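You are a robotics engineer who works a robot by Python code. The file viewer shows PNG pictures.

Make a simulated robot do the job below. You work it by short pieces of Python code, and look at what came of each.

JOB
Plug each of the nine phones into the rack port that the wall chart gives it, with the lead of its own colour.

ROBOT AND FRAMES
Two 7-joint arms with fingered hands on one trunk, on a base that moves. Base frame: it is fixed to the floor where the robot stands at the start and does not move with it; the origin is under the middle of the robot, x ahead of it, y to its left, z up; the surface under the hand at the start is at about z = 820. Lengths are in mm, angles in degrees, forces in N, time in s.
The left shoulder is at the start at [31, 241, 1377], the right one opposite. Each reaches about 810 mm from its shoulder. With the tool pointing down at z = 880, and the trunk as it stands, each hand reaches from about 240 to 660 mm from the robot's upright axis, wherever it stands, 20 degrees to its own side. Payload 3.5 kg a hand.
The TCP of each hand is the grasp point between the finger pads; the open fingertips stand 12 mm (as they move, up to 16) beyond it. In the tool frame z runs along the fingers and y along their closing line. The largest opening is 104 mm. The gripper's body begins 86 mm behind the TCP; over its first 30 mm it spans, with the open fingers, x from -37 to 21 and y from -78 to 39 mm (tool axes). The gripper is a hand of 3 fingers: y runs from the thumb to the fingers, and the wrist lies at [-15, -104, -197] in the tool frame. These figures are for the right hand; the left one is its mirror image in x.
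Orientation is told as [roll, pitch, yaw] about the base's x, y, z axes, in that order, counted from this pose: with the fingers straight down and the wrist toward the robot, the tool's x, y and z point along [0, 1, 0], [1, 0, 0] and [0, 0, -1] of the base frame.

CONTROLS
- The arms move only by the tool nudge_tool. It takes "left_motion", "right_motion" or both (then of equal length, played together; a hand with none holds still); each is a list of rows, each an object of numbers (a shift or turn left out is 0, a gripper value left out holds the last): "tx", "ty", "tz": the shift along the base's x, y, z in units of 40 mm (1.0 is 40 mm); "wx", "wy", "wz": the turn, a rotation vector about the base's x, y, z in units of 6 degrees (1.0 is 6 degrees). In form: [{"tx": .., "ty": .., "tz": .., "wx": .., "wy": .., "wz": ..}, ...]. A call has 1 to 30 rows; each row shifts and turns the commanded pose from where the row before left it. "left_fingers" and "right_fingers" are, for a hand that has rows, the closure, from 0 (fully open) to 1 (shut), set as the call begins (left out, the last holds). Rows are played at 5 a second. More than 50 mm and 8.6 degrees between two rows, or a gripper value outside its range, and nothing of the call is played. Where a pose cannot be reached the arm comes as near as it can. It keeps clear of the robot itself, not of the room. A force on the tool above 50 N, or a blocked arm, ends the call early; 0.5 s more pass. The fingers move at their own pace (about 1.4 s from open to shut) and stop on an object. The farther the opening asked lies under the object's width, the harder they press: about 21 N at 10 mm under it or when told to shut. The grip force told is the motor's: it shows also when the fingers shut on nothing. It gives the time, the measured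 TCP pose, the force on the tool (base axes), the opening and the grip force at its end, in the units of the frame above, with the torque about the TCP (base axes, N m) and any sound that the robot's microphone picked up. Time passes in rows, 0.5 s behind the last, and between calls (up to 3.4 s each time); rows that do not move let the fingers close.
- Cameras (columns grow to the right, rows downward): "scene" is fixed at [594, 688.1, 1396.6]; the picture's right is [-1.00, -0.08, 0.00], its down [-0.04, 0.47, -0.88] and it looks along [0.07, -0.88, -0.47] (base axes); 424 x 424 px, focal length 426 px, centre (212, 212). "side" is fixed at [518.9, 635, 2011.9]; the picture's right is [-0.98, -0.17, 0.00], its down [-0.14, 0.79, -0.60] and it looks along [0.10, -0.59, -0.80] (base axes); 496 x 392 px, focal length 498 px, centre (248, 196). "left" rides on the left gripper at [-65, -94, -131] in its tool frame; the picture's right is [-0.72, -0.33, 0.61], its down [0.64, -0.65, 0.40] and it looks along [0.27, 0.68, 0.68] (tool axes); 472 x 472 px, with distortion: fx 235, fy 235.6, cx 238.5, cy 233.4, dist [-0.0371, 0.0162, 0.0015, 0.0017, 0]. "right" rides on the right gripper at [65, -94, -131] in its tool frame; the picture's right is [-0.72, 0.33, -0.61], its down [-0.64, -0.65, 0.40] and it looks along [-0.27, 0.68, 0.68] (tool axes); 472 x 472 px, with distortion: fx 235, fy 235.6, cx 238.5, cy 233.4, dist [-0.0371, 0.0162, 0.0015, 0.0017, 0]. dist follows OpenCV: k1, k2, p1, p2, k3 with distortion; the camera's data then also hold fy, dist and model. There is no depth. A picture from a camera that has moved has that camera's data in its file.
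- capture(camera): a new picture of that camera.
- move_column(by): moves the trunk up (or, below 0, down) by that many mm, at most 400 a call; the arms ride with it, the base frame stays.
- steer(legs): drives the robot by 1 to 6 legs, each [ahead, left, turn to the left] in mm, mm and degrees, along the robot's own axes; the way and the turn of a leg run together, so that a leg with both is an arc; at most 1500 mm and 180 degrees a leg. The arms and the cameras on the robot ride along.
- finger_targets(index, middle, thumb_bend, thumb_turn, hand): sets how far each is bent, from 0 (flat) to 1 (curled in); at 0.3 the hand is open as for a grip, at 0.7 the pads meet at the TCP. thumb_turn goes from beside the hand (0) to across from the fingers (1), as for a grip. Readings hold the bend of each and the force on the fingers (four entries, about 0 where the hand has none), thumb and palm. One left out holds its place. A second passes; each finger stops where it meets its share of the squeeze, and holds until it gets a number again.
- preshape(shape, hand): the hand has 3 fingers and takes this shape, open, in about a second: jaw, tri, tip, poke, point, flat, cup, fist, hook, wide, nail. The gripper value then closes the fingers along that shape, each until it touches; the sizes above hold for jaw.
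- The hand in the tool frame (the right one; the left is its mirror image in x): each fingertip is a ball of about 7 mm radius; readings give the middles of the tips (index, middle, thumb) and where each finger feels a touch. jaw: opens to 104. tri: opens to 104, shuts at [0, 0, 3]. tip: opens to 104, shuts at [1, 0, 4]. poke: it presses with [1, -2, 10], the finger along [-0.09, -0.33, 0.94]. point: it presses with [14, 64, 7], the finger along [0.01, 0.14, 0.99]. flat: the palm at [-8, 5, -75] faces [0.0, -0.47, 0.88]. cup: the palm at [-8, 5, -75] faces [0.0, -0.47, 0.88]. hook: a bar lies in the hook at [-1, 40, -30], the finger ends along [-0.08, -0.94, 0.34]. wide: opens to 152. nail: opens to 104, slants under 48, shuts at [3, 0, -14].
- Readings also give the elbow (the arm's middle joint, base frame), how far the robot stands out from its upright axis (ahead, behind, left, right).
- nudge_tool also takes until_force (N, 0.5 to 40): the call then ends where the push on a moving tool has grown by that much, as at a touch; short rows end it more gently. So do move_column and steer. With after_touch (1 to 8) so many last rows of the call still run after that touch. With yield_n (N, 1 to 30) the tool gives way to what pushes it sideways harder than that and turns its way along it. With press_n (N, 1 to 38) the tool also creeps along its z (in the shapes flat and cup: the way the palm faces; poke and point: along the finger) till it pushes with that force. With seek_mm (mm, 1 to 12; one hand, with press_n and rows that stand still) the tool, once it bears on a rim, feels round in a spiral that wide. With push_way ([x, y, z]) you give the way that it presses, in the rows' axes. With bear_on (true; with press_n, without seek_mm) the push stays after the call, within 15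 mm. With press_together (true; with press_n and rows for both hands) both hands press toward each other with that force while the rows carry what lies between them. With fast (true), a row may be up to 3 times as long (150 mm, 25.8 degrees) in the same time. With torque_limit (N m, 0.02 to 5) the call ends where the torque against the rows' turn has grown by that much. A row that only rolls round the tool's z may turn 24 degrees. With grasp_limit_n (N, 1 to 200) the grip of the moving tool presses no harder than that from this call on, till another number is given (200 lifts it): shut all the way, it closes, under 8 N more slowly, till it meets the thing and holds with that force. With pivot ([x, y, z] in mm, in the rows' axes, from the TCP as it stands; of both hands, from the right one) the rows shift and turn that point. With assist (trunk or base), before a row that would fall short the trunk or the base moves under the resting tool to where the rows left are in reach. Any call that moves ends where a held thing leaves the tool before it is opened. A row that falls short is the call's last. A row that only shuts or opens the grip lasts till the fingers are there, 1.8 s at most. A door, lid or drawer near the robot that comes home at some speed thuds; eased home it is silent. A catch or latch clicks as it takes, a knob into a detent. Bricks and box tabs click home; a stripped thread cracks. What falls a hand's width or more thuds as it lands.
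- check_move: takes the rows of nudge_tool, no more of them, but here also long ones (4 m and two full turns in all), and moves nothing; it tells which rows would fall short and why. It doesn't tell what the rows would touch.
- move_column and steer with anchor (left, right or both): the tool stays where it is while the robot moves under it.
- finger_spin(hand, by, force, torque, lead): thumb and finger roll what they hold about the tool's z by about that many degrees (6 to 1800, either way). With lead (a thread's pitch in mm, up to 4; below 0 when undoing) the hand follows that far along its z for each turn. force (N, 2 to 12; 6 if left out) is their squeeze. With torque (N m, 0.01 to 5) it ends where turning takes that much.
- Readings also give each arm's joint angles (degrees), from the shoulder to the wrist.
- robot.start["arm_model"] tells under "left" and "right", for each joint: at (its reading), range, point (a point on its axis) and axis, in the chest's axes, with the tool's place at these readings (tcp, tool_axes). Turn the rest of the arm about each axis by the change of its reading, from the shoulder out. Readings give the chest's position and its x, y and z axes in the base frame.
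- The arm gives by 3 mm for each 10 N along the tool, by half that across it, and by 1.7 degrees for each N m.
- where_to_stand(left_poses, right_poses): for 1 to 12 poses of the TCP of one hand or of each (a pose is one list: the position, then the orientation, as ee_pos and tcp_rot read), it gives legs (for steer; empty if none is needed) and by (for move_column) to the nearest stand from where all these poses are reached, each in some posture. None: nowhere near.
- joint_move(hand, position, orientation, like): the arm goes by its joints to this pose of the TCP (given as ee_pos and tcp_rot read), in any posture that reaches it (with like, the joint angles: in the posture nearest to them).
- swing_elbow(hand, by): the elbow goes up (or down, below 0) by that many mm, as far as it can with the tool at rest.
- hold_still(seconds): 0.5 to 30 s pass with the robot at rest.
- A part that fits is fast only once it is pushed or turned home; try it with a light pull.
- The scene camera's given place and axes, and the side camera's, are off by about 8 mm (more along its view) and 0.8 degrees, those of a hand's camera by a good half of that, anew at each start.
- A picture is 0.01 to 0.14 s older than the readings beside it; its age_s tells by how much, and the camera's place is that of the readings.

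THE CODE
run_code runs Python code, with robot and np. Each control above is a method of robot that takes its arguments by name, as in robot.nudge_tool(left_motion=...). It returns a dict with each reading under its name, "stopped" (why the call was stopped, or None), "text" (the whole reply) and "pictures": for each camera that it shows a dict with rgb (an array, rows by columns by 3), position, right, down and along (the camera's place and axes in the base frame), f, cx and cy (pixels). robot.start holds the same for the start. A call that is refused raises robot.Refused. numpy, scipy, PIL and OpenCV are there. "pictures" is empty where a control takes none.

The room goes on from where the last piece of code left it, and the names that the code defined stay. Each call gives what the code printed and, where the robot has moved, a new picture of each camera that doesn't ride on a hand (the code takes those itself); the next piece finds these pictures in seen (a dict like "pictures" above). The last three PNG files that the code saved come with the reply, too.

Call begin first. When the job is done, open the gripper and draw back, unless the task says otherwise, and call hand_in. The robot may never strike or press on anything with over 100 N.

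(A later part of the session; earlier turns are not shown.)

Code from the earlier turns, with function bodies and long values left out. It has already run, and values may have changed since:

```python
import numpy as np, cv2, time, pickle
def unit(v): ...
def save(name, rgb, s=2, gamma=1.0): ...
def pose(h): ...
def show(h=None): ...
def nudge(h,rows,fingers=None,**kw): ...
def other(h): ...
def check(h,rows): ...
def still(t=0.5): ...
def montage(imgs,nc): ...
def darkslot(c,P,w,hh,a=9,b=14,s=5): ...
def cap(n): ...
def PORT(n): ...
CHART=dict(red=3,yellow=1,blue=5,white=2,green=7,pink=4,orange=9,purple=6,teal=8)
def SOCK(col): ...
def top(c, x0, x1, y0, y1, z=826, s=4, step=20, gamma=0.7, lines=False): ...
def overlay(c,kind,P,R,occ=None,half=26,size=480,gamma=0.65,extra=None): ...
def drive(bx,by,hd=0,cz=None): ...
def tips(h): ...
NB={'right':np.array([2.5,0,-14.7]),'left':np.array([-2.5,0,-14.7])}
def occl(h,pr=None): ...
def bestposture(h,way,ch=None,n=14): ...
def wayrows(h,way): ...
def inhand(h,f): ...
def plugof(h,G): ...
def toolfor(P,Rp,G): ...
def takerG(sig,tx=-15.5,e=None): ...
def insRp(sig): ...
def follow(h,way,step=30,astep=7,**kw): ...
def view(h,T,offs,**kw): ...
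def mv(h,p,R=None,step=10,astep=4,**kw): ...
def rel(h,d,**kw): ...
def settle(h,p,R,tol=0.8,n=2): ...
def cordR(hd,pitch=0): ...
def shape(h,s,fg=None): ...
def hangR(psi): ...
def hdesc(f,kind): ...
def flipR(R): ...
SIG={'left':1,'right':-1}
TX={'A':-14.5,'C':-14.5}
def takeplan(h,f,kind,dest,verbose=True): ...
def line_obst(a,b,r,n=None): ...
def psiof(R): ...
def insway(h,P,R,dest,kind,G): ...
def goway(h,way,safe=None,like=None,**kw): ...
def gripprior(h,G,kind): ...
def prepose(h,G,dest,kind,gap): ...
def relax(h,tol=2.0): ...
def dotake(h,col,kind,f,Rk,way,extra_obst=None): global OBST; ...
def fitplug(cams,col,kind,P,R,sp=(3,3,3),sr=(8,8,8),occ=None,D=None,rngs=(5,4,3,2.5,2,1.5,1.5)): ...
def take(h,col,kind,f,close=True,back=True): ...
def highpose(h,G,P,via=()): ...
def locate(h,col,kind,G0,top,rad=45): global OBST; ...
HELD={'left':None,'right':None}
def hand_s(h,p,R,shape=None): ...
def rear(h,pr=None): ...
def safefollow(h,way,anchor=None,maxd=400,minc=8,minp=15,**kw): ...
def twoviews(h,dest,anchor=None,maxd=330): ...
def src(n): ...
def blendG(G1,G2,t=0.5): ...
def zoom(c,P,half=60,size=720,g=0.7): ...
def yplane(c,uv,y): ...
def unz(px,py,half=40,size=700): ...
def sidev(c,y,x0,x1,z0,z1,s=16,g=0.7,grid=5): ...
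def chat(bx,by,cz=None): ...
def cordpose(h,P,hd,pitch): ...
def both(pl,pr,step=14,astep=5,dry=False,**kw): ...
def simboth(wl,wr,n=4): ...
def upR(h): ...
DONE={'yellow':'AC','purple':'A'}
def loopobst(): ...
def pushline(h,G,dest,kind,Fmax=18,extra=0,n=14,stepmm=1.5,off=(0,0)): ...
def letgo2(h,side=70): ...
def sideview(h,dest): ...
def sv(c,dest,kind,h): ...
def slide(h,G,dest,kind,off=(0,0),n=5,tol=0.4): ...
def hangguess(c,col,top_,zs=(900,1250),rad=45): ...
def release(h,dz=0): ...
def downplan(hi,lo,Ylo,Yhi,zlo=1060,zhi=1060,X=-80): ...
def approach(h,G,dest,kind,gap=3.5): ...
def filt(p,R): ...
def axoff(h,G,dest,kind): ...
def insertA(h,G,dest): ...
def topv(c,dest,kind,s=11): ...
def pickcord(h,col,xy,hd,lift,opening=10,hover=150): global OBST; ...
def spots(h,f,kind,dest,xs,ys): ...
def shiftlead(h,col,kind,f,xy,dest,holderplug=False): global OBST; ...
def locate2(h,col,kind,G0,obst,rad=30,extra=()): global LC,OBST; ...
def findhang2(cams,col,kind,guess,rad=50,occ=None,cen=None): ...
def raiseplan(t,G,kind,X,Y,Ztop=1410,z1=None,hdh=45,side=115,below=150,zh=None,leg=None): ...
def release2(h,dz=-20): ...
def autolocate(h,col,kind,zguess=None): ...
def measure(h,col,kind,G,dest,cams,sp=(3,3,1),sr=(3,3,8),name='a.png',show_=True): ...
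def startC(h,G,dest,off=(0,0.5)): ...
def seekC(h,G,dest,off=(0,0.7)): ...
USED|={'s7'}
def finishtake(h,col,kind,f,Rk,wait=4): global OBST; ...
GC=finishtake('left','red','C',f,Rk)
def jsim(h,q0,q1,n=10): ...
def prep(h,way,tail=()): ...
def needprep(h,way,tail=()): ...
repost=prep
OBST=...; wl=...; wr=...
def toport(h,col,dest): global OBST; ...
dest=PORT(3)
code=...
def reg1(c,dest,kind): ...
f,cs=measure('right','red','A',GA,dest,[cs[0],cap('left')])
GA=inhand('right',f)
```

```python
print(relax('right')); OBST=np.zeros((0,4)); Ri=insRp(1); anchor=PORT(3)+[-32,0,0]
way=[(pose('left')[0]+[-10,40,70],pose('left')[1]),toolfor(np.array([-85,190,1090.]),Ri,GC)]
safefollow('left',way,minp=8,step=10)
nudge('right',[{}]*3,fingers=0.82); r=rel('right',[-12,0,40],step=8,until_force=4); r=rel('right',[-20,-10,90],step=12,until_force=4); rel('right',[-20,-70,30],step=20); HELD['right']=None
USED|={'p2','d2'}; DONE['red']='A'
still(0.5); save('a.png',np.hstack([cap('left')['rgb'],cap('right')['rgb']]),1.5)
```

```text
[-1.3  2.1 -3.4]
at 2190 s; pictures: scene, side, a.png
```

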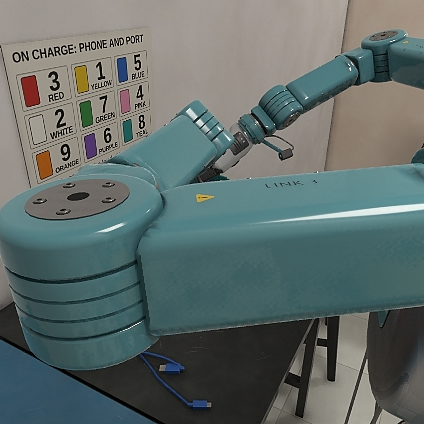

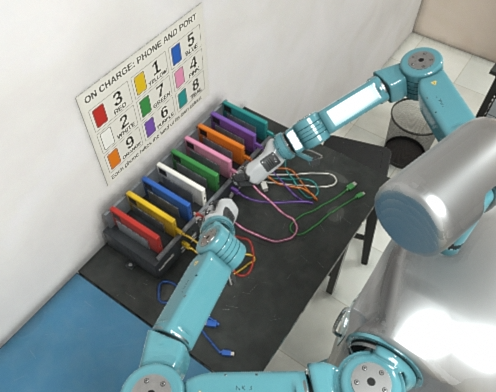

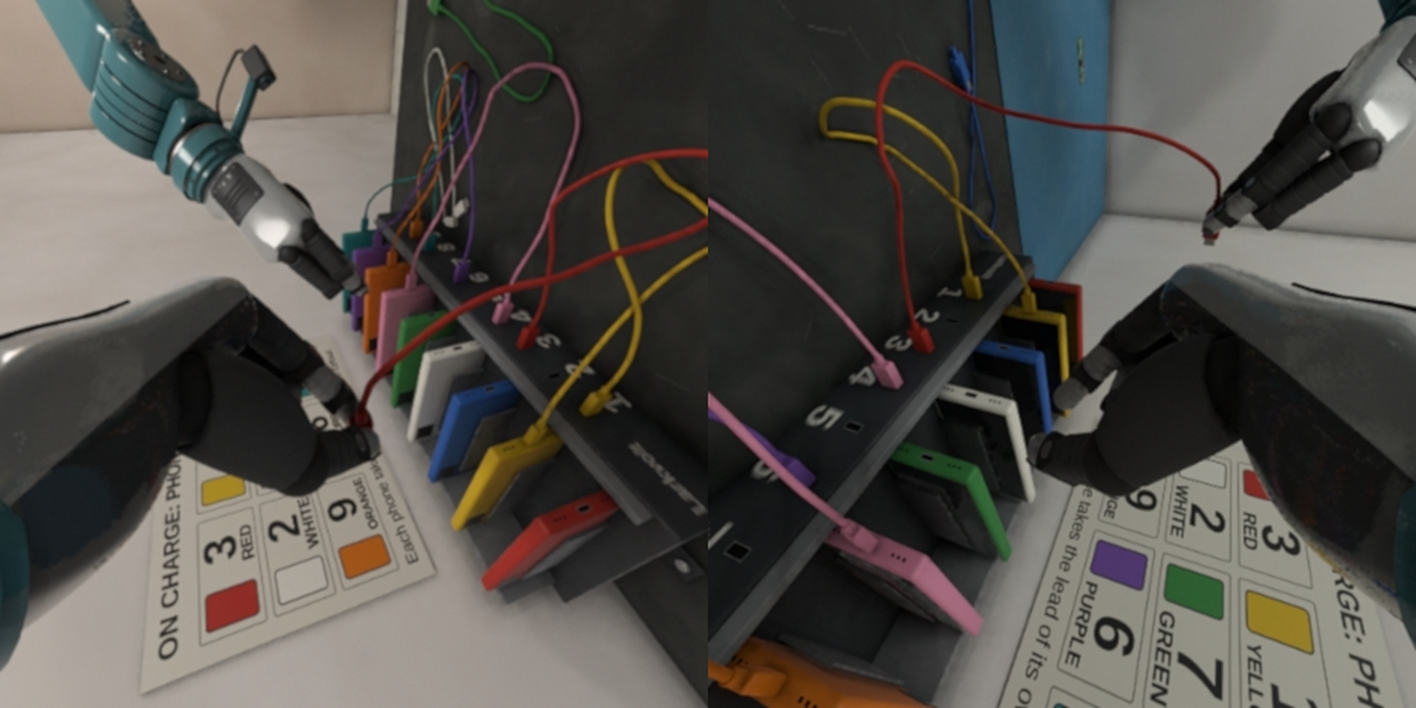

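```python
code='''
def tophone(h,col):
    global OBST
    G=HELD[h][0]; o=other(h); Ri=insRp(SIG[h]); OBST=np.zeros((0,4)); dest=SOCK(col); anchor=PORT(CHART[col])+[-32,0,0]
    way=[toolfor(dest+[-85,0,95],Ri,G),toolfor(dest+[-55,0,25],Ri,G),prepose(h,G,dest,'C',12)]
    safefollow(h,way,anchor=anchor,minc=3,step=10); print(settle(h,*way[-1]))
    OBST=loopobst(); cams=twoviews(o,dest); print(len(cams))
    return measure(h,col,'C',G,dest,cams,sp=(3,3,1),sr=(6,3,12))
'''
open('lib46.py','w').write(code); exec(code)
dest=SOCK('red'); f,cs=tophone('left','red')
```

```text
[ 0.2 -0.6 -1.6]
2
  register n 2 med 0.41 shift [0.2 1.2 0.8] [ 0.03 -0.06 -0.03]
  reg1 0.91 [ 0. -0. -0.]
  register: only 1
  reg1 0.86 [0.1 0.7 0.5]
  cen [-23.3 238.1 926.3] head 2.3 pitch 4.7 roll 92.7 q 0.68 sd [0.4 0.5 0.4 4.7 2.1 3.4] tip-dest [-13.5   0.7  -2.1] balls [[-13.4, 0.9, 7.6], [-14.2, 1.8, -8.4]]
at 2204 s; pictures: scene, side, a.png
```

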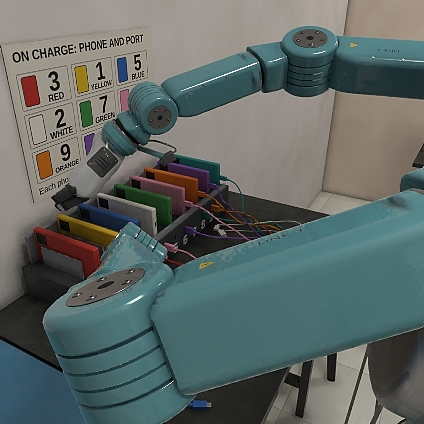

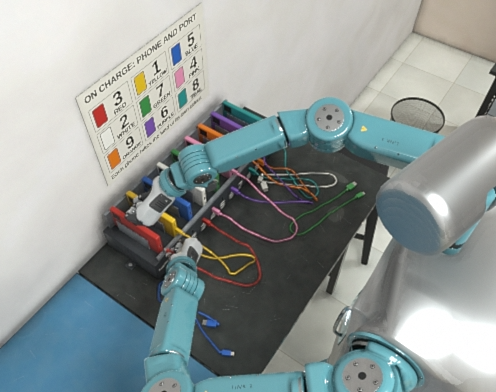

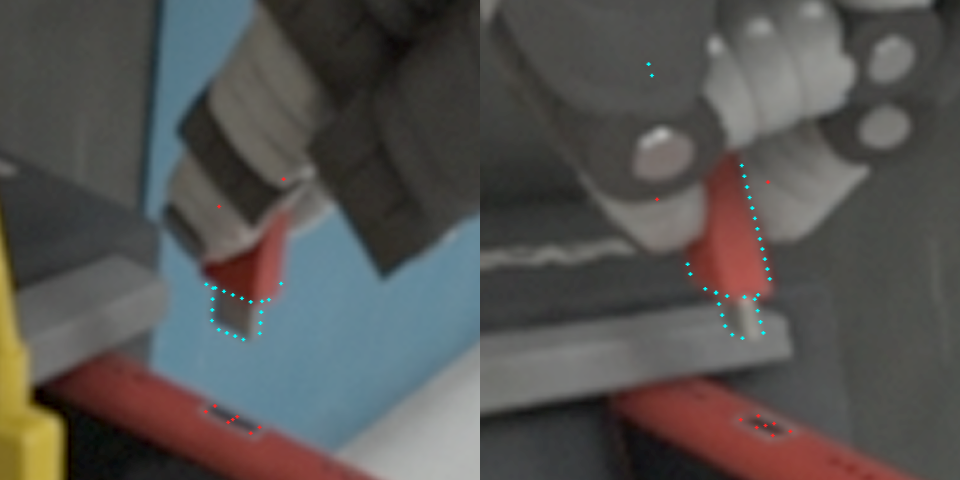

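```python
GC=inhand('left',f); HELD['left']=(GC,'C'); startC('left',GC,dest,off=(0,0.7))
```

```text
at [-3.5 -0.6  0.1]
 touch: [1.  0.4 0. ] [-1.6 -0.6  0.2] stopped 
    [1.7, 0.1, 1.7] [-3.2, -1.5, -0.2] 
    [1.9, 0.2, 0.3] [-6.6, -0.9, 0.2]
at 2212 s; pictures: scene, side, a.png
```

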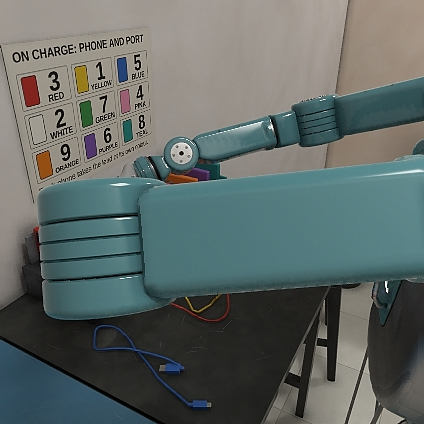

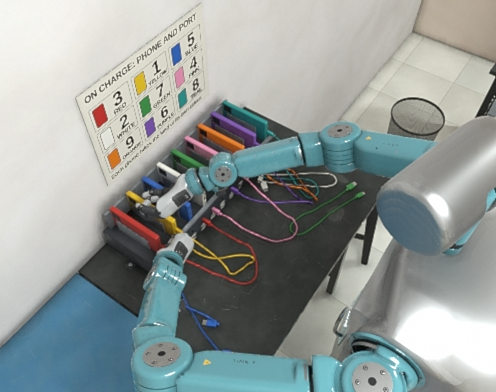

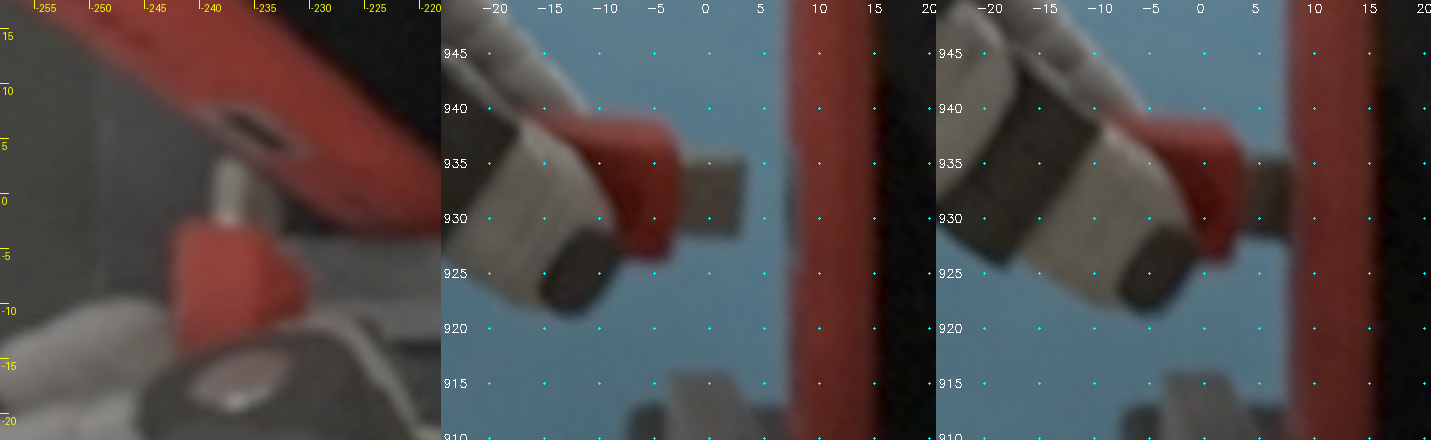

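```python
snap=pushline('left',GC,dest,'C',Fmax=16,off=(0,-0.2),n=10); print(snap)
save('a.png',sv(cap('right'),dest,'C','right'),1)
```

```text
[3.4, -1.0, 0.3] [-8.1, -0.5, 0.2] 
    [5.0, -0.1, 1.2] [-9.9, -0.1, 0.4] 
    [6.0, 0.2, -0.1] [-10.9, 0.2, -0.1] 
    [8.2, -0.8, -0.5] [-9.7, 0.5, -0.3] snap
True
at 2216 s; pictures: scene, side, a.png
```

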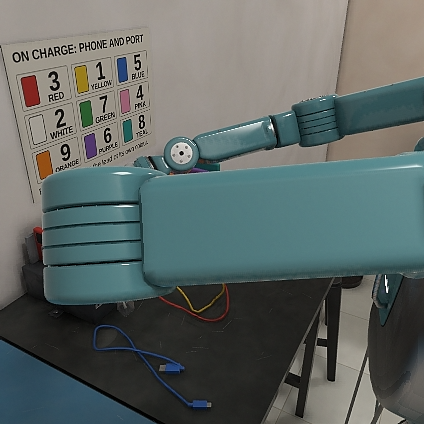

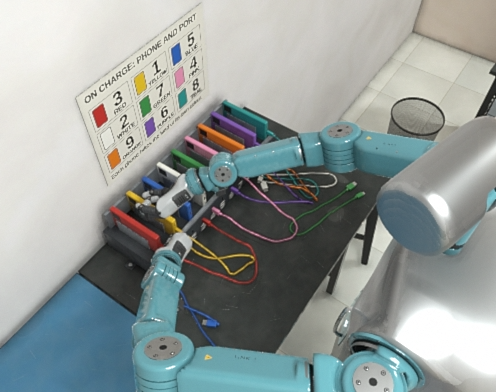

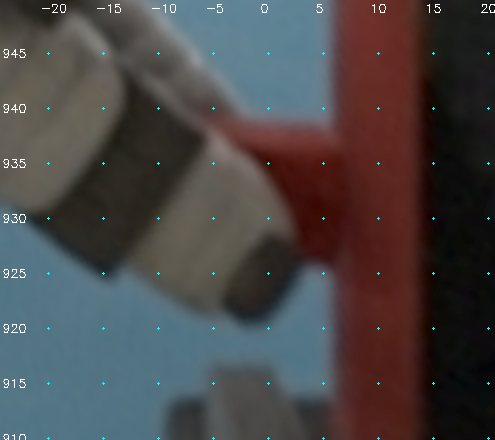

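```python
print(relax('left')); OBST=np.zeros((0,4))
rel('right',[-10,-30,70],step=15); rel('right',[-130,-220,30],step=25)
letgo2('left',40); USED|={'s0'}; DONE['red']='AC'; rel('left',[-40,20,60],step=25)
show(); drive(-612,-200); OBST=loopobst()
cL=view('left',np.array([-170,-230,825.]),[(0,0,320),(-40,20,320),(-60,40,330),(0,60,330)],uvs=[(236,200),(200,160),(280,140),(236,120),(150,170)])
save('a.png',top(cL,-340,10,-390,-60,z=822,s=2.6),1); show()
```

```text
[ 1.9  0.1 -1.3]
left p [ -85.2  297.5 1114.2] y [-0.04 -1.    0.05] z [ 0.7  -0.07 -0.71] F [ 0.  -0.5  0.3] w 19.3 gf 0.2 q [ 128.   52. -133.  115.   93.  -11.  -46.]
right p [ -51.   -58.1 1105.7] y [-0.19  0.98 -0.03] z [ 0.9   0.17 -0.4 ] F [-0.2 -0.2 -0.5] w 19.2 gf 0.0 q [  89.   67.  -95.  112.  106.  -12. -100.]
base [-611.8 -202.1    0.3] chest [-582. -199. 1266.]
left p [-102.4 -213.2 1009.7] y [ 0.08 -0.78 -0.62] z [ 0.31  0.61 -0.73] F [-0.5  0.9 -0.3] w 19.3 gf 0.0 q [ 105.   -5. -113.   71.   90.  -67.  -20.]
right p [ -51.7 -397.6 1106.8] y [-0.19  0.98 -0.03] z [ 0.9   0.16 -0.4 ] F [-0.3  0.4  0.1] w 19.2 gf 0.0 q [  89.   67.  -95.  112.  106.  -12. -100.]
at 2238 s; pictures: scene, side, a.png
```

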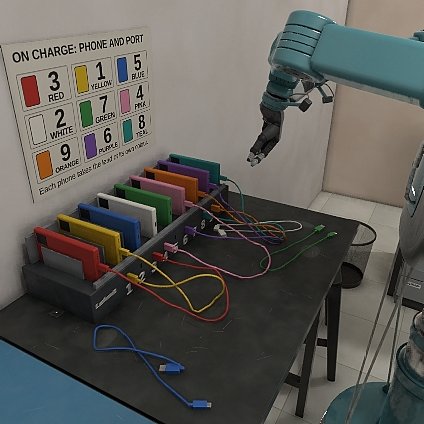

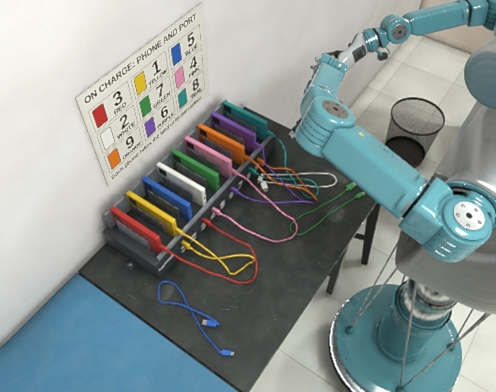

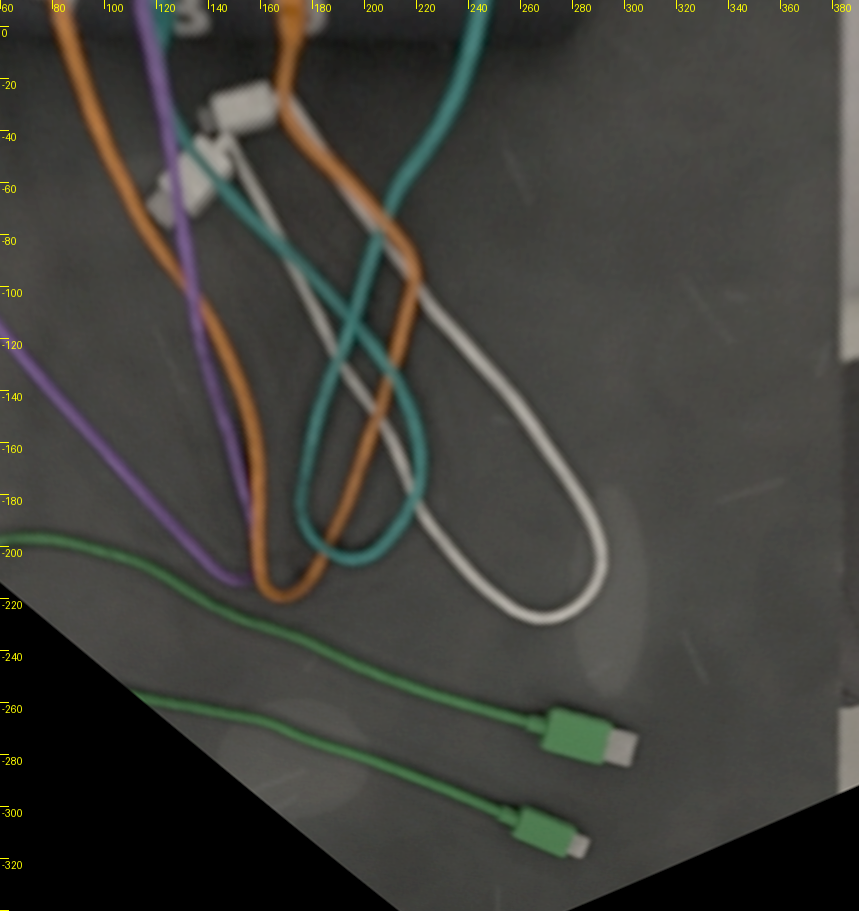

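```python
OBST=np.zeros((0,4)); rel('right',[-60,-220,20],step=25); rel('left',[0,0,40],step=20)
lift=[cordpose('left',[-225,-335,880],-58,0),cordpose('left',[-225,-350,990],-60,15),cordpose('left',[-200,-340,1100],-60,30),cordpose('left',[-170,-320,1200],-55,38),cordpose('left',[-160,-280,1330],-50,40)]
Rg=cordR(-56); pg=np.array([-160,-270,828.])-Rg@NB['left']
print(bestposture('left',[(pg+[0,0,150],Rg),(pg,Rg)]+lift)[0])
pickcord('left','white',(-160,-270),-56,lift)
r=follow('left',lift[:2],step=6,astep=3,until_force=3); still(0.5)
save('a.png',cap('left')['rgb'],1.5)
```

```text
26.736627516456736
 snap -1.0 [-0.5  0.7 -0.4]
 at [-160.7 -269.2  822. ]
 down: err [ 0.  -1.7  0.6] tip z [827.  828.9] F [0.7 0.6 4. ] touch [[-6.0, 14.8, -7.2], None, [-1.9, -11.6, -7.4]] 
 shut: w 0.0 gf 14.4 tip z [827.5 828.9] touch [[-6.9, 8.4, -6.1], None, None] 
 up: w 0.0 gf 14.1 touch None
at 2271 s; pictures: scene, side, b.png, a.png
```

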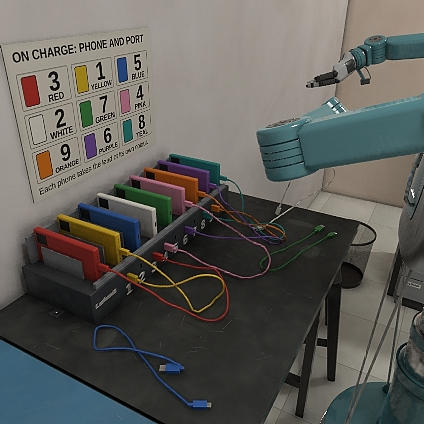

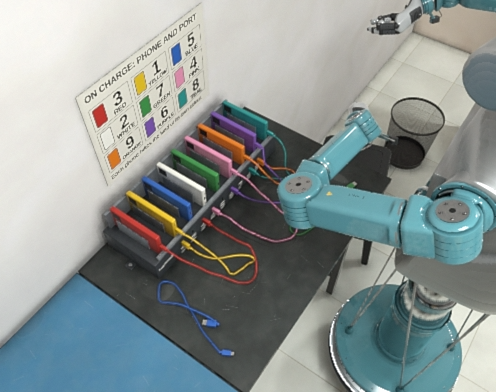

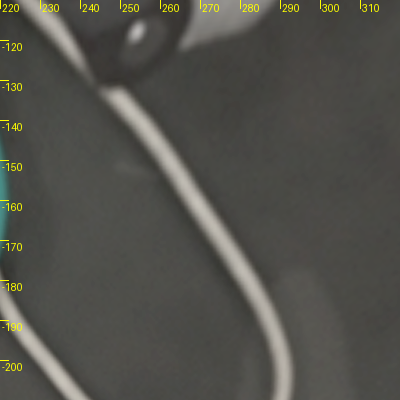

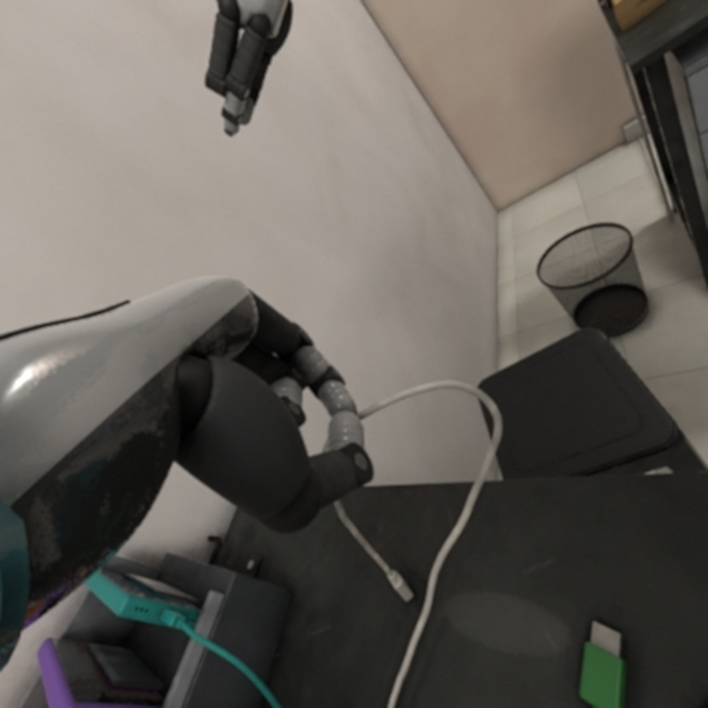

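```python
r=follow('left',lift[2:],step=6,astep=3,until_force=3); still(1.5); show()
print(check('left',wayrows('left',[cordpose('left',[-150,-235,1320],-45,40)]))['text'][:30])
```

```text
left p [-150.1 -286.1 1319.9] y [ 0.49 -0.59  0.64] z [ 0.41 -0.48 -0.77] F [-0.3  0.1  0. ] w 0.0 gf 13.8 q [102.  24. -68. 114.  51. -54.  53.]
right p [-112.3 -618.  1125.2] y [-0.19  0.98 -0.03] z [ 0.9   0.16 -0.4 ] F [ 0.2  0.1 -0.5] w 19.2 gf 0.1 q [  63.   92.  -67.   96.  161.  -46. -160.]
every row is in reach
left fin
at 2288 s; pictures: scene, side
```

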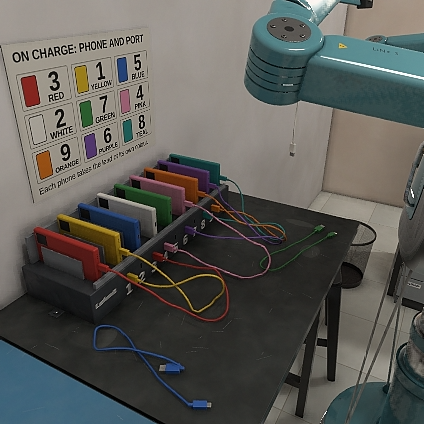

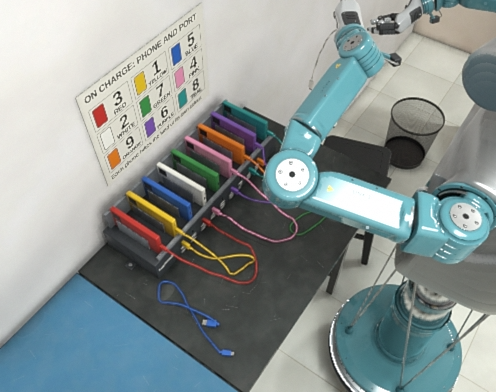

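```python
mv('left',*cordpose('left',[-150,-225,1305],-45,40),step=8)
drive(-612,100)
top_=tips('left')[[0,2]].mean(0); G0=top_-[10,10,312]; print(top_)
Gt=takerG(-1,TX['A']); Rk=hangR(25); Rk=Rk if abs(psiof(Rk)-25)<5 else flipR(Rk); p,Rt=toolfor(G0,Rk,Gt)
way=[(p-55*Rt[:,2],Rt),(p,Rt)]+insway('right',G0,Rk,PORT(2),'A',Gt)
repost('right',way); still(2)
code='''
def locate3(h,col,kind,G0,obst,rad=30,fit=True):
    global OBST,LC
    s=1 if h=='left' else -1; OBST=obst; G0=np.array(G0,float)
    c1=view(h,G0,[(-100,80*s,160),(-100,100*s,170),(-70,110*s,170),(-40,130*s,170)],minc=18)
    c2=view(h,G0,[(70,110*s,160),(60,120*s,170),(40,140*s,180)],minc=18)
    LC=[c for c in (c1,c2) if c is not None]
    save('a.png',np.hstack([zoom(c,G0,80,560) for c in LC]),1)
    if not fit: return None
    f=findhang2(LC,col,kind,G0,rad=rad); print(' ',hdesc(f,kind))
    save('b.png',montage([overlay(k,kind,f['P'],f['R'],None,half=30,size=330) for k in LC],len(LC)),1); return f
'''
open('lib47.py','w').write(code); exec(code)
ob=np.vstack([line_obst(G0-[0,0,35],top_,32),line_obst(top_+[30,30,-200],top_,25),loopobst()])
f=locate3('right','white','A',G0,ob,rad=40)
```

```text
base [-608.1   97.2    0.1] chest [-582.  100. 1261.]
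[-151.4    74.73 1301.35]
 prep score 35 [ 59.  69. -48.  98. 116. -61.   6.]
  psi scores [(13, 1.13), (22, 1.02), (59, 1.65), (60, 1.65), (61, 1.65), (63, 1.6), (122, 0.89), (144, 0.96), (166, 0.95)]
  cen [-164.5   55.6 1001.3] X [-0.01 -0.01 -1.  ] psi 61 q 0.77 sd [0.3 0.2 0.2 2.  0.7 0.7]
at 2305 s; pictures: scene, side, a.png, b.png
```

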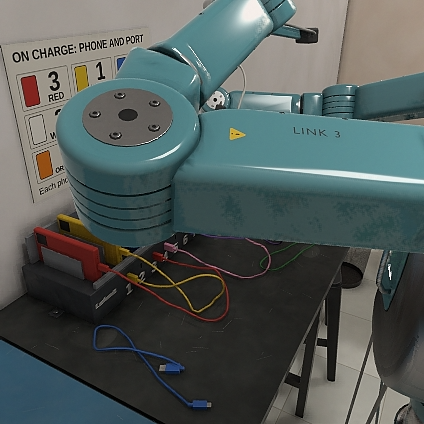

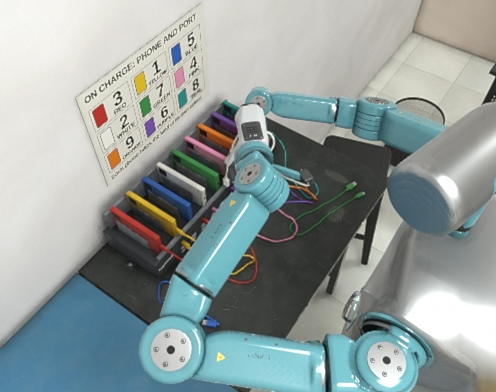

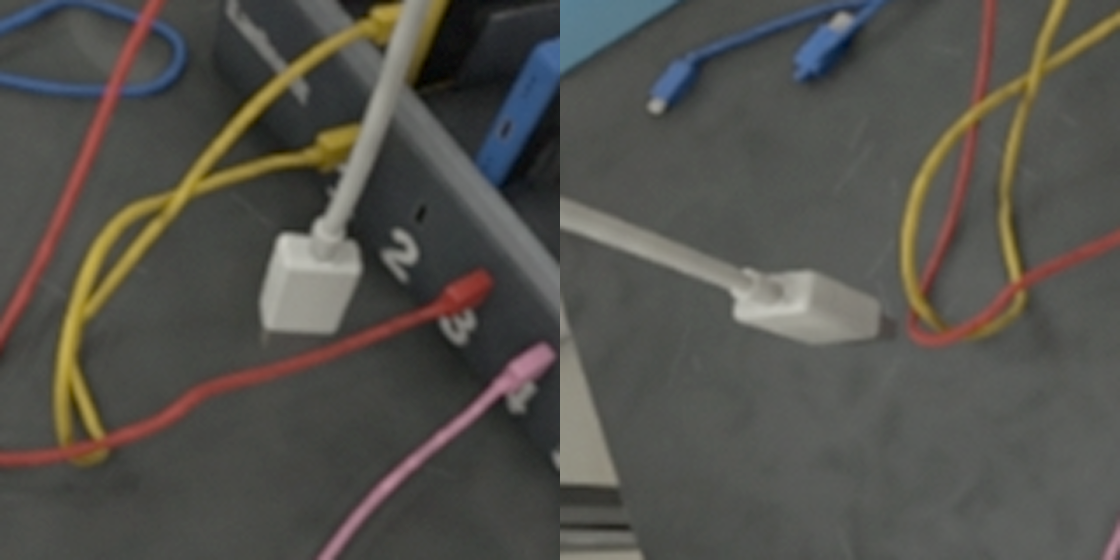

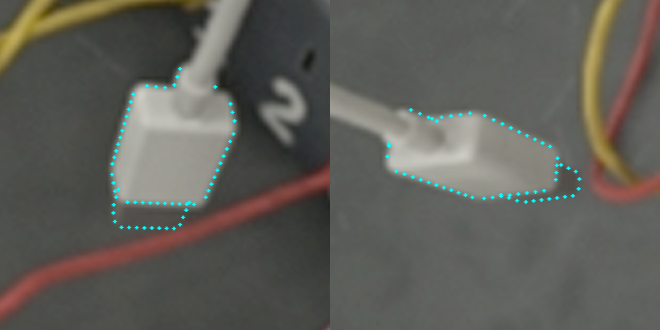

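```python
sc,Rk,way,qs=takeplan('right',f,'A',PORT(2)); print(sc)
xo=np.vstack([line_obst(top_+[35,35,-200],top_,12),loopobst()])
if needprep('right',way): repost('right',way)
GA=dotake('right','white','A',f,Rk,way,extra_obst=xo); print(GA); show()
if GA is not None:
    HELD['right']=(GA,'A'); OBST=np.zeros((0,4))
    wl,wr,ok=raiseplan('right',GA,'A',-100,90,Ztop=1460,side=130,below=245,zh=[1270,1250,1230]); print(ok)
```

```text
option psi 61 score 38 pair 162 [ 69.  32. -68.  79. 114. -67. -13.]
  option psi -119 score -99 pair -99 None
38.2923668043363
 from here: score 32
 refit cen [-165.6   56.4 1001.2] X [-0.   0.1 -1. ] psi 65 q 0.44 sd [1.  0.6 0.7 3.9 1.2 1.2] moved [-0.9  2.1 -0. ]
 take: tips in plug [[-14.6, -2.5, 19.6], [-13.9, -2.5, -20.0]] q 0.77
 take: tips in plug [[-15.7, 1.9, 19.0], [-15.1, 2.4, -20.6]] q 0.85
 take: tips in plug [[-15.2, -0.9, 20.0], [-14.5, -0.6, -19.6]] q 0.73
 shut: w 4.1 gf 21.1 touch [[1.3, 4.8, 3.3], None, [-0.2, -3.4, 2.9]] [[1.7, 7.7, 3.7], [-8.1, -1.7, -59.1], [-0.2, -7.9, 2.6]]
(array([-9.13, -0.1 , 15.49]), array([[-0.64,  0.77,  0.  ],
       [ 0.  , -0.  ,  1.  ],
       [ 0.77,  0.64,  0.  ]]))
left p [-142.4   69.8 1292. ] y [ 0.54 -0.54  0.64] z [ 0.46 -0.45 -0.76] F [0.  0.4 0.2] w 0.0 gf 13.5 q [ 97.  34. -67. 123.  46. -56.  56.]
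right p [-162.2   55.6 1006.9] y [0.43 0.9  0.09] z [-0.58  0.35 -0.73] F [0.1 0.5 0.2] w 4.1 gf 21.1 q [ 58.  26. -51.  75. 107. -78. -18.]
 scores 13 20 pair [178, 184, 192, 199, 207, 167, 140, 128, 125, 92, 72, 65, 90, 101, 117, 138, 164] tether [283, 266, 252, 243, 239, 230, 223, 219, 215, 169, 140, 139, 167, 178, 197, 221, 248]
True
at 2320 s; pictures: scene, side, a.png
```

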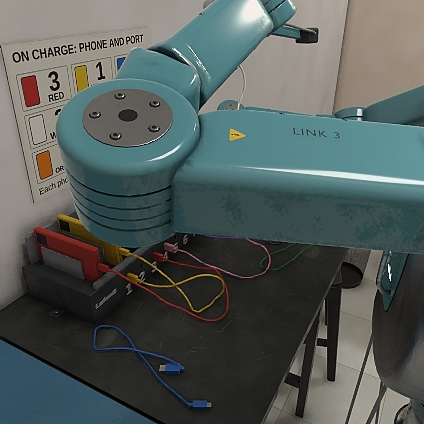

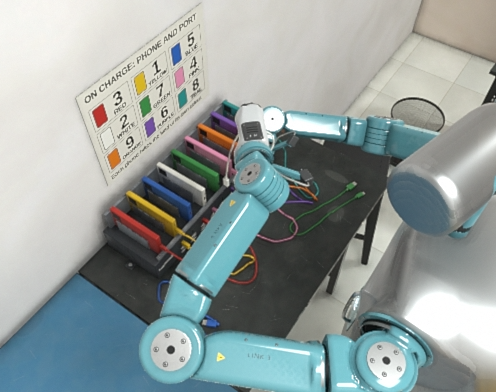

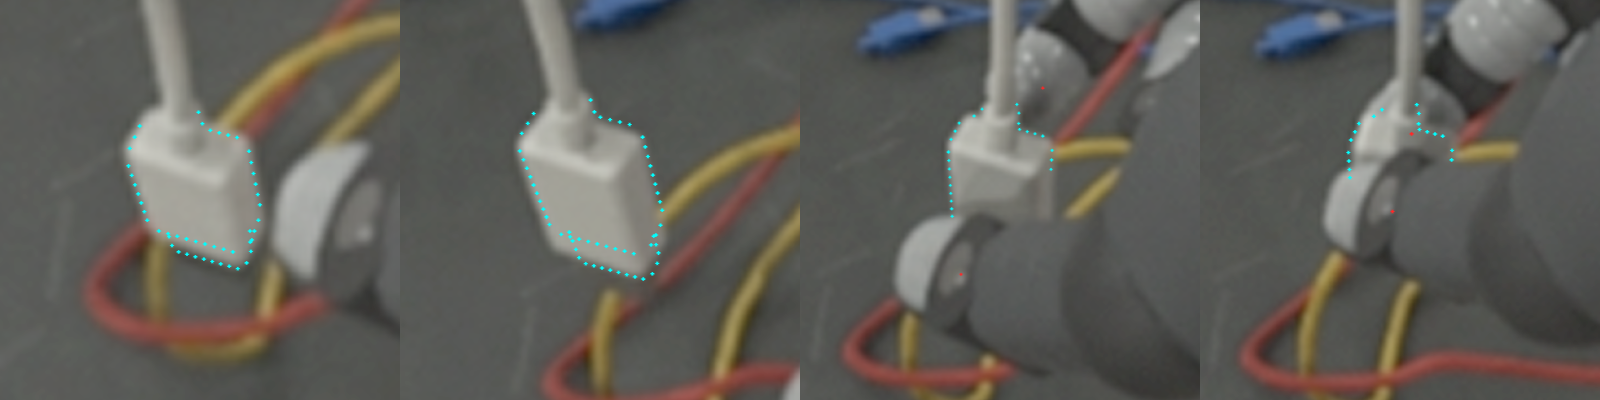

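```python
for a,b in zip(wl,wr): both(a,b,step=12,astep=4)
still(0.8); save('c.png',np.hstack([cap('left')['rgb'],cap('right')['rgb']]),1.1)
release2('left')
tp=rear('right'); G0=np.array([tp[0]-30,tp[1]-5,tp[2]-468]); print(tp)
f=locate3('left','white','C',G0,np.vstack([line_obst(G0-[0,0,35],tp,32),loopobst()]),rad=40)
sc,Rk,way,qs=takeplan('left',f,'C',SOCK('white')); print(sc)
```

```text
[-130.06   78.23 1450.3 ]
  psi scores [(175, 1.17), (8, 1.09), (25, 1.06), (93, 1.37), (99, 1.49), (106, 1.54), (110, 1.55), (138, 1.18), (153, 1.1)]
  cen [-172.2   84.2  989.6] X [-0.01 -0.01 -1.  ] psi 109 q 0.69 sd [0.4 0.3 0.2 4.  0.9 0.9]
  option psi 109 score -99 pair -99 None
  option psi -71 score 27 pair 288 [ 63.  14. -55.  66. 101. -81. -18.]
26.646095479664552
at 2361 s; pictures: scene, side, c.png, a.png, b.png
```

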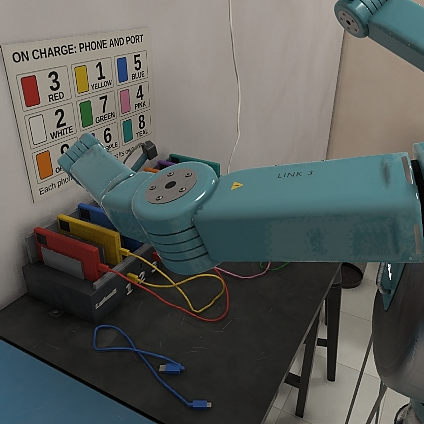

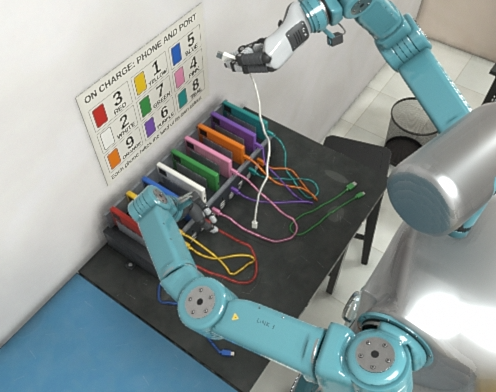

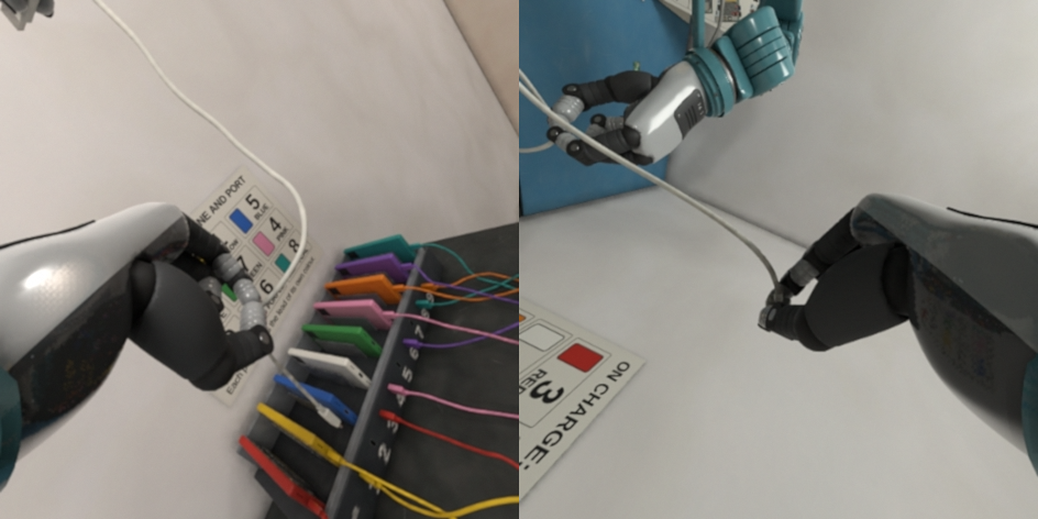

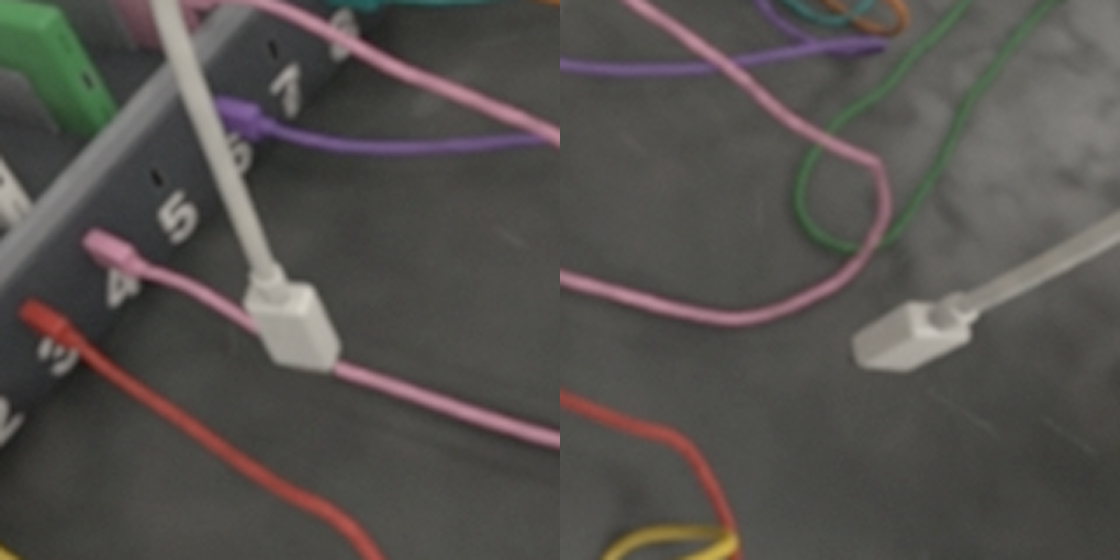

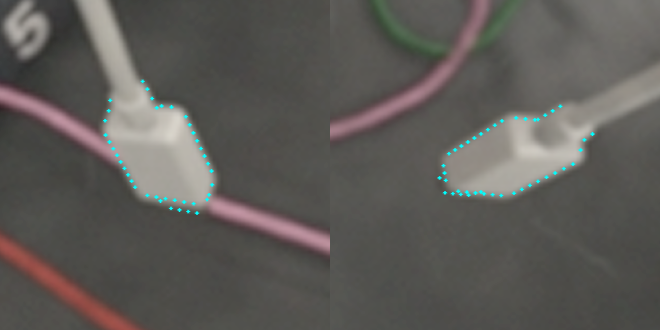

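```python
code='''
def dotake(h,col,kind,f,Rk,way,extra_obst=None):
    global OBST
    top_=f['P']+[0,0,230]
    OBST=line_obst(f['P']-[0,0,5],top_,8)
    if extra_obst is not None: OBST=np.vstack([OBST,extra_obst])
    shape(h,'tip',0.77)
    if not goway(h,way): return None
    still(0.8); ca=cap(h); G=takerG(SIG[h],TX[kind]); pt,Rt=toolfor(f['P'],Rk,G)
    side=Rk[:,1]*SIG[h]
    mv(h,pt+side*46+[0,0,-8],Rt,step=10); still(1.5); cb=cap(h)
    best=[fitplug([ca,cb],col,kind,f['P']+d,Rk,sp=(0.8,3,3),sr=(4,0.7,0.7),occ=occl(h)) for d in ([0,0,0],[2,0,0],[-2,0,0],[0,2,0],[0,-2,0])]
    f2=max(best,key=lambda x:x['q']); print(' refit',hdesc(f2,kind),'moved',(f2['P']-f['P']).round(1))
    ims=[overlay(k,kind,f2['P'],f2['R'],None,half=30,size=400) for k in (ca,cb)]
    if f2['q']<0.3: save('a.png',montage(ims,2),1); print(' poor fit'); return None
    G,im=take(h,col,kind,f2); OBST=np.zeros((0,4))
    ims+=[cv2.resize(im,(400,400)),overlay(cap(h),kind,*plugof(h,G),occl(h),half=35,size=400,extra=tips(h))]
    save('a.png',montage(ims,4),1); return gripprior(h,G,kind)
'''
open('lib48.py','w').write(code); exec(code)
if needprep('left',way): repost('left',way)
GC=dotake('left','white','C',f,Rk,way,extra_obst=loopobst()); print(GC); show()
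if GC is not None:
    HELD['left']=(GC,'C'); OBST=np.zeros((0,4)); wl,wr,ok=downplan('right','left',250,90,zlo=1090,zhi=1040); print(ok)
```

```text
from here: score 23
 refit cen [-171.2   84.5  989.3] X [-0.01 -0.01 -1.  ] psi -71 q 0.70 sd [0.8 0.5 0.5 3.1 0.6 0.6] moved [ 1.   0.3 -0.3]
 take: tips in plug [[-15.2, 0.4, 17.2], [-15.4, 0.2, -19.9]] q 0.89
 shut: w 4.2 gf 20.8 touch [[-1.6, 4.0, 3.0], None, [0.2, -3.3, 3.1]] [[-0.4, 6.6, 2.9], [7.5, -2.4, -58.9], [-0.5, -8.4, 2.7]]
(array([ 9.29, -0.9 , 15.27]), array([[ 0.64,  0.77,  0.  ],
       [ 0.  ,  0.  ,  1.  ],
       [ 0.77, -0.64,  0.  ]]))
left p [-168.9   85.2  996.1] y [ 0.32 -0.95  0.01] z [-0.61 -0.21 -0.76] F [-1.  -0.   1.1] w 4.2 gf 20.8 q [ 69.  16. -67.  65. 112. -75. -21.]
right p [-116.8   82.  1459. ] y [-0.33  0.94  0.  ] z [ 0.86  0.3  -0.42] F [0.1 0.4 0.5] w 3.8 gf 21.1 q [113.  29. -53.  94.  93. -65. -57.]
 scores 20 21 pair [287, 261, 243, 225, 212, 194, 182, 173, 168, 119, 90, 79, 77] tether [446, 398, 354, 315, 283, 259, 237, 218, 202, 176, 161, 158, 168]
True
at 2373 s; pictures: scene, side, a.png
```

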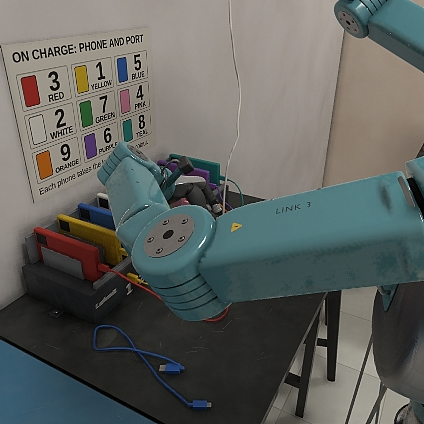

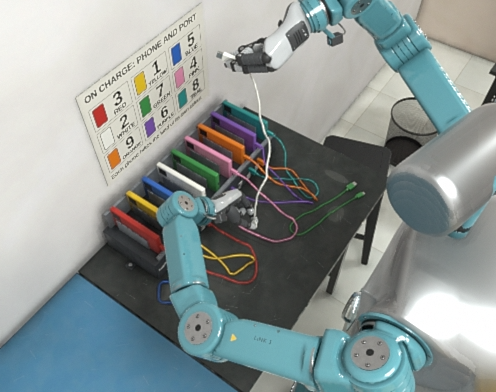

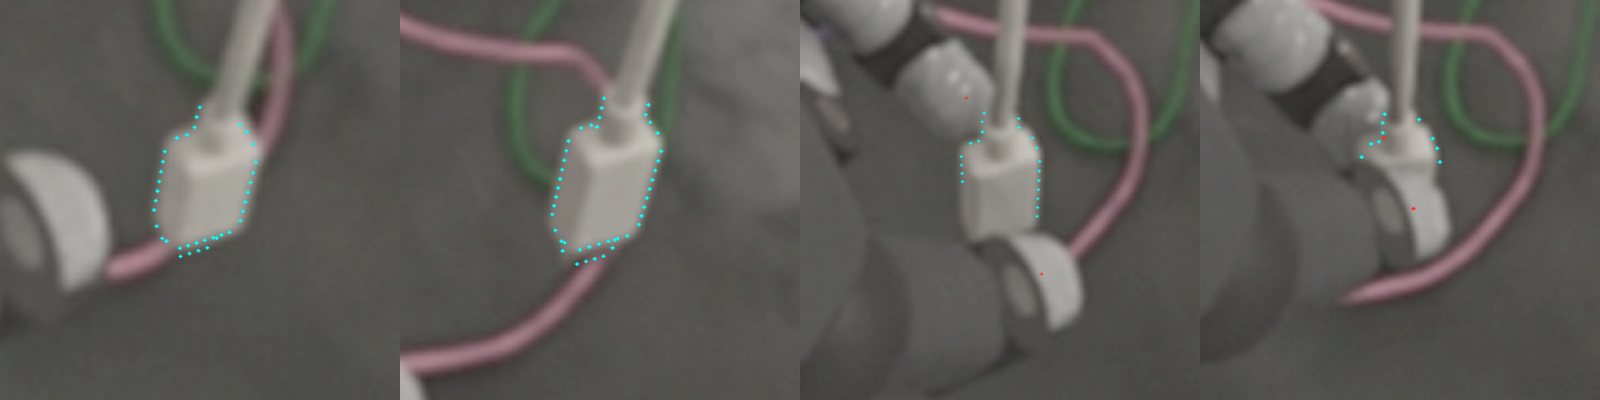

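```python
dest=PORT(2)
for a,b in zip(wl,wr): both(a,b,step=14,astep=5)
rel('left',[0,30,10],step=15)
f,cs=toport('right','white',dest)
```

```text
[ 1.   0.2 -0.7]
2
  register n 3 med 1.03 shift [-0.9 -0.8  0.4] [-0.03  0.11  0.04]
  reg1 skipped 0.62 [ 0.  -1.6  1.6]
  register n 2 med 0.24 shift [-0.1  0.1 -0.4] [-0.01 -0.    0.02]
  reg1 0.81 [-0. -0. -0.]
  cen [-40.2 131.8 870.1] head -1.8 pitch -1.1 roll -90.4 q 0.68 sd [0.3 0.4 0.3 2.5 1.5 1.9] tip-dest [-14.9   0.9   1.8] balls [[-14.3, 3.5, 6.9], [-14.7, 1.9, -9.0]]
at 2397 s; pictures: scene, side, a.png
```

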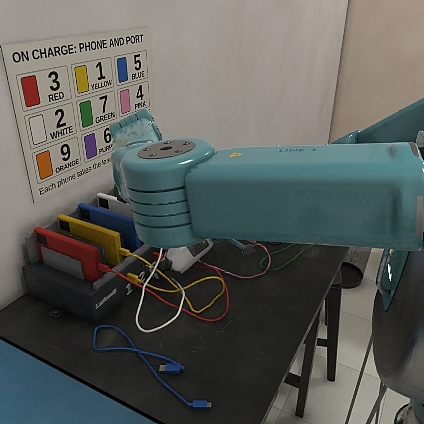

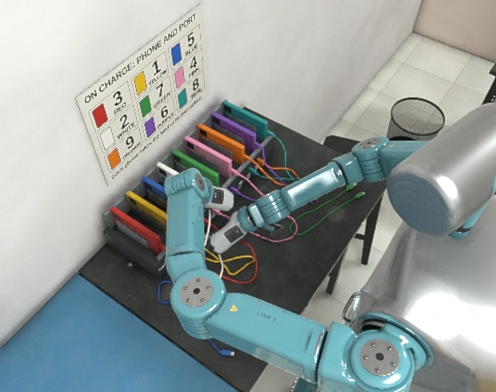

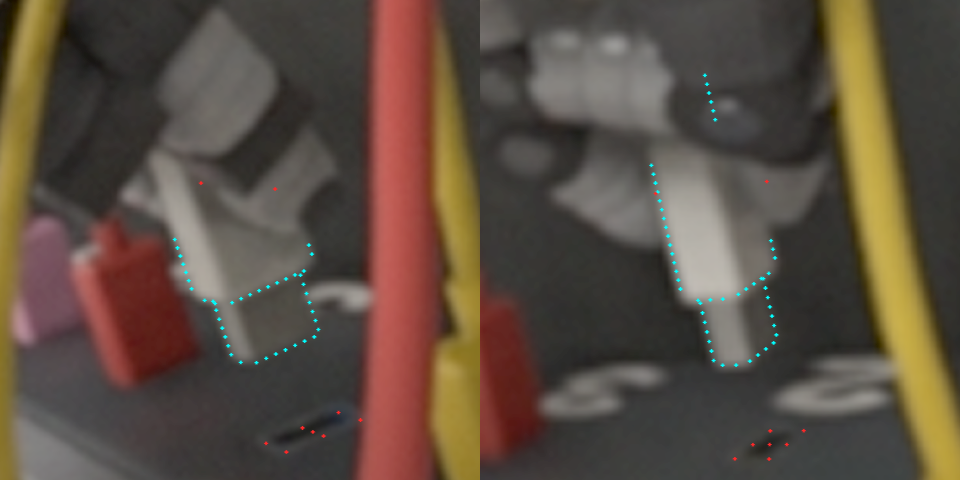

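```python
f['P']=f['P']+[0,0,-0.7]
GA=inhand('right',f); HELD['right']=(GA,'A')
print(insertA('right',GA,dest))
save('a.png',zoom(cap('left'),dest,50,500),1)
```

```text
at [-4.1 -0.3  0.1]
 touch: [ 0.2  0.1 -0.2] [-2.6 -0.1 -0.4] stopped 
 seek: [ 5.4 -0.5 -2.9] [-4.6  3.6  1.2] heard None | None | {}
    [4.7, -1.4, -0.3] [-6.3, 3.7, -2.6] 
    [5.0, -1.1, 0.2] [-8.0, 1.9, -3.0] 
    [7.8, -1.7, -0.3] [-10.2, 1.6, -2.1] 
    [7.0, -1.3, 0.3] [-13.9, 1.7, -4.1] 
    [8.3, -1.4, 0.9] [-15.5, 0.3, -3.1] 
    [10.3, -0.0, 0.7] [-12.6, 0.9, -4.0] snap
True
at 2427 s; pictures: scene, side, a.png
```

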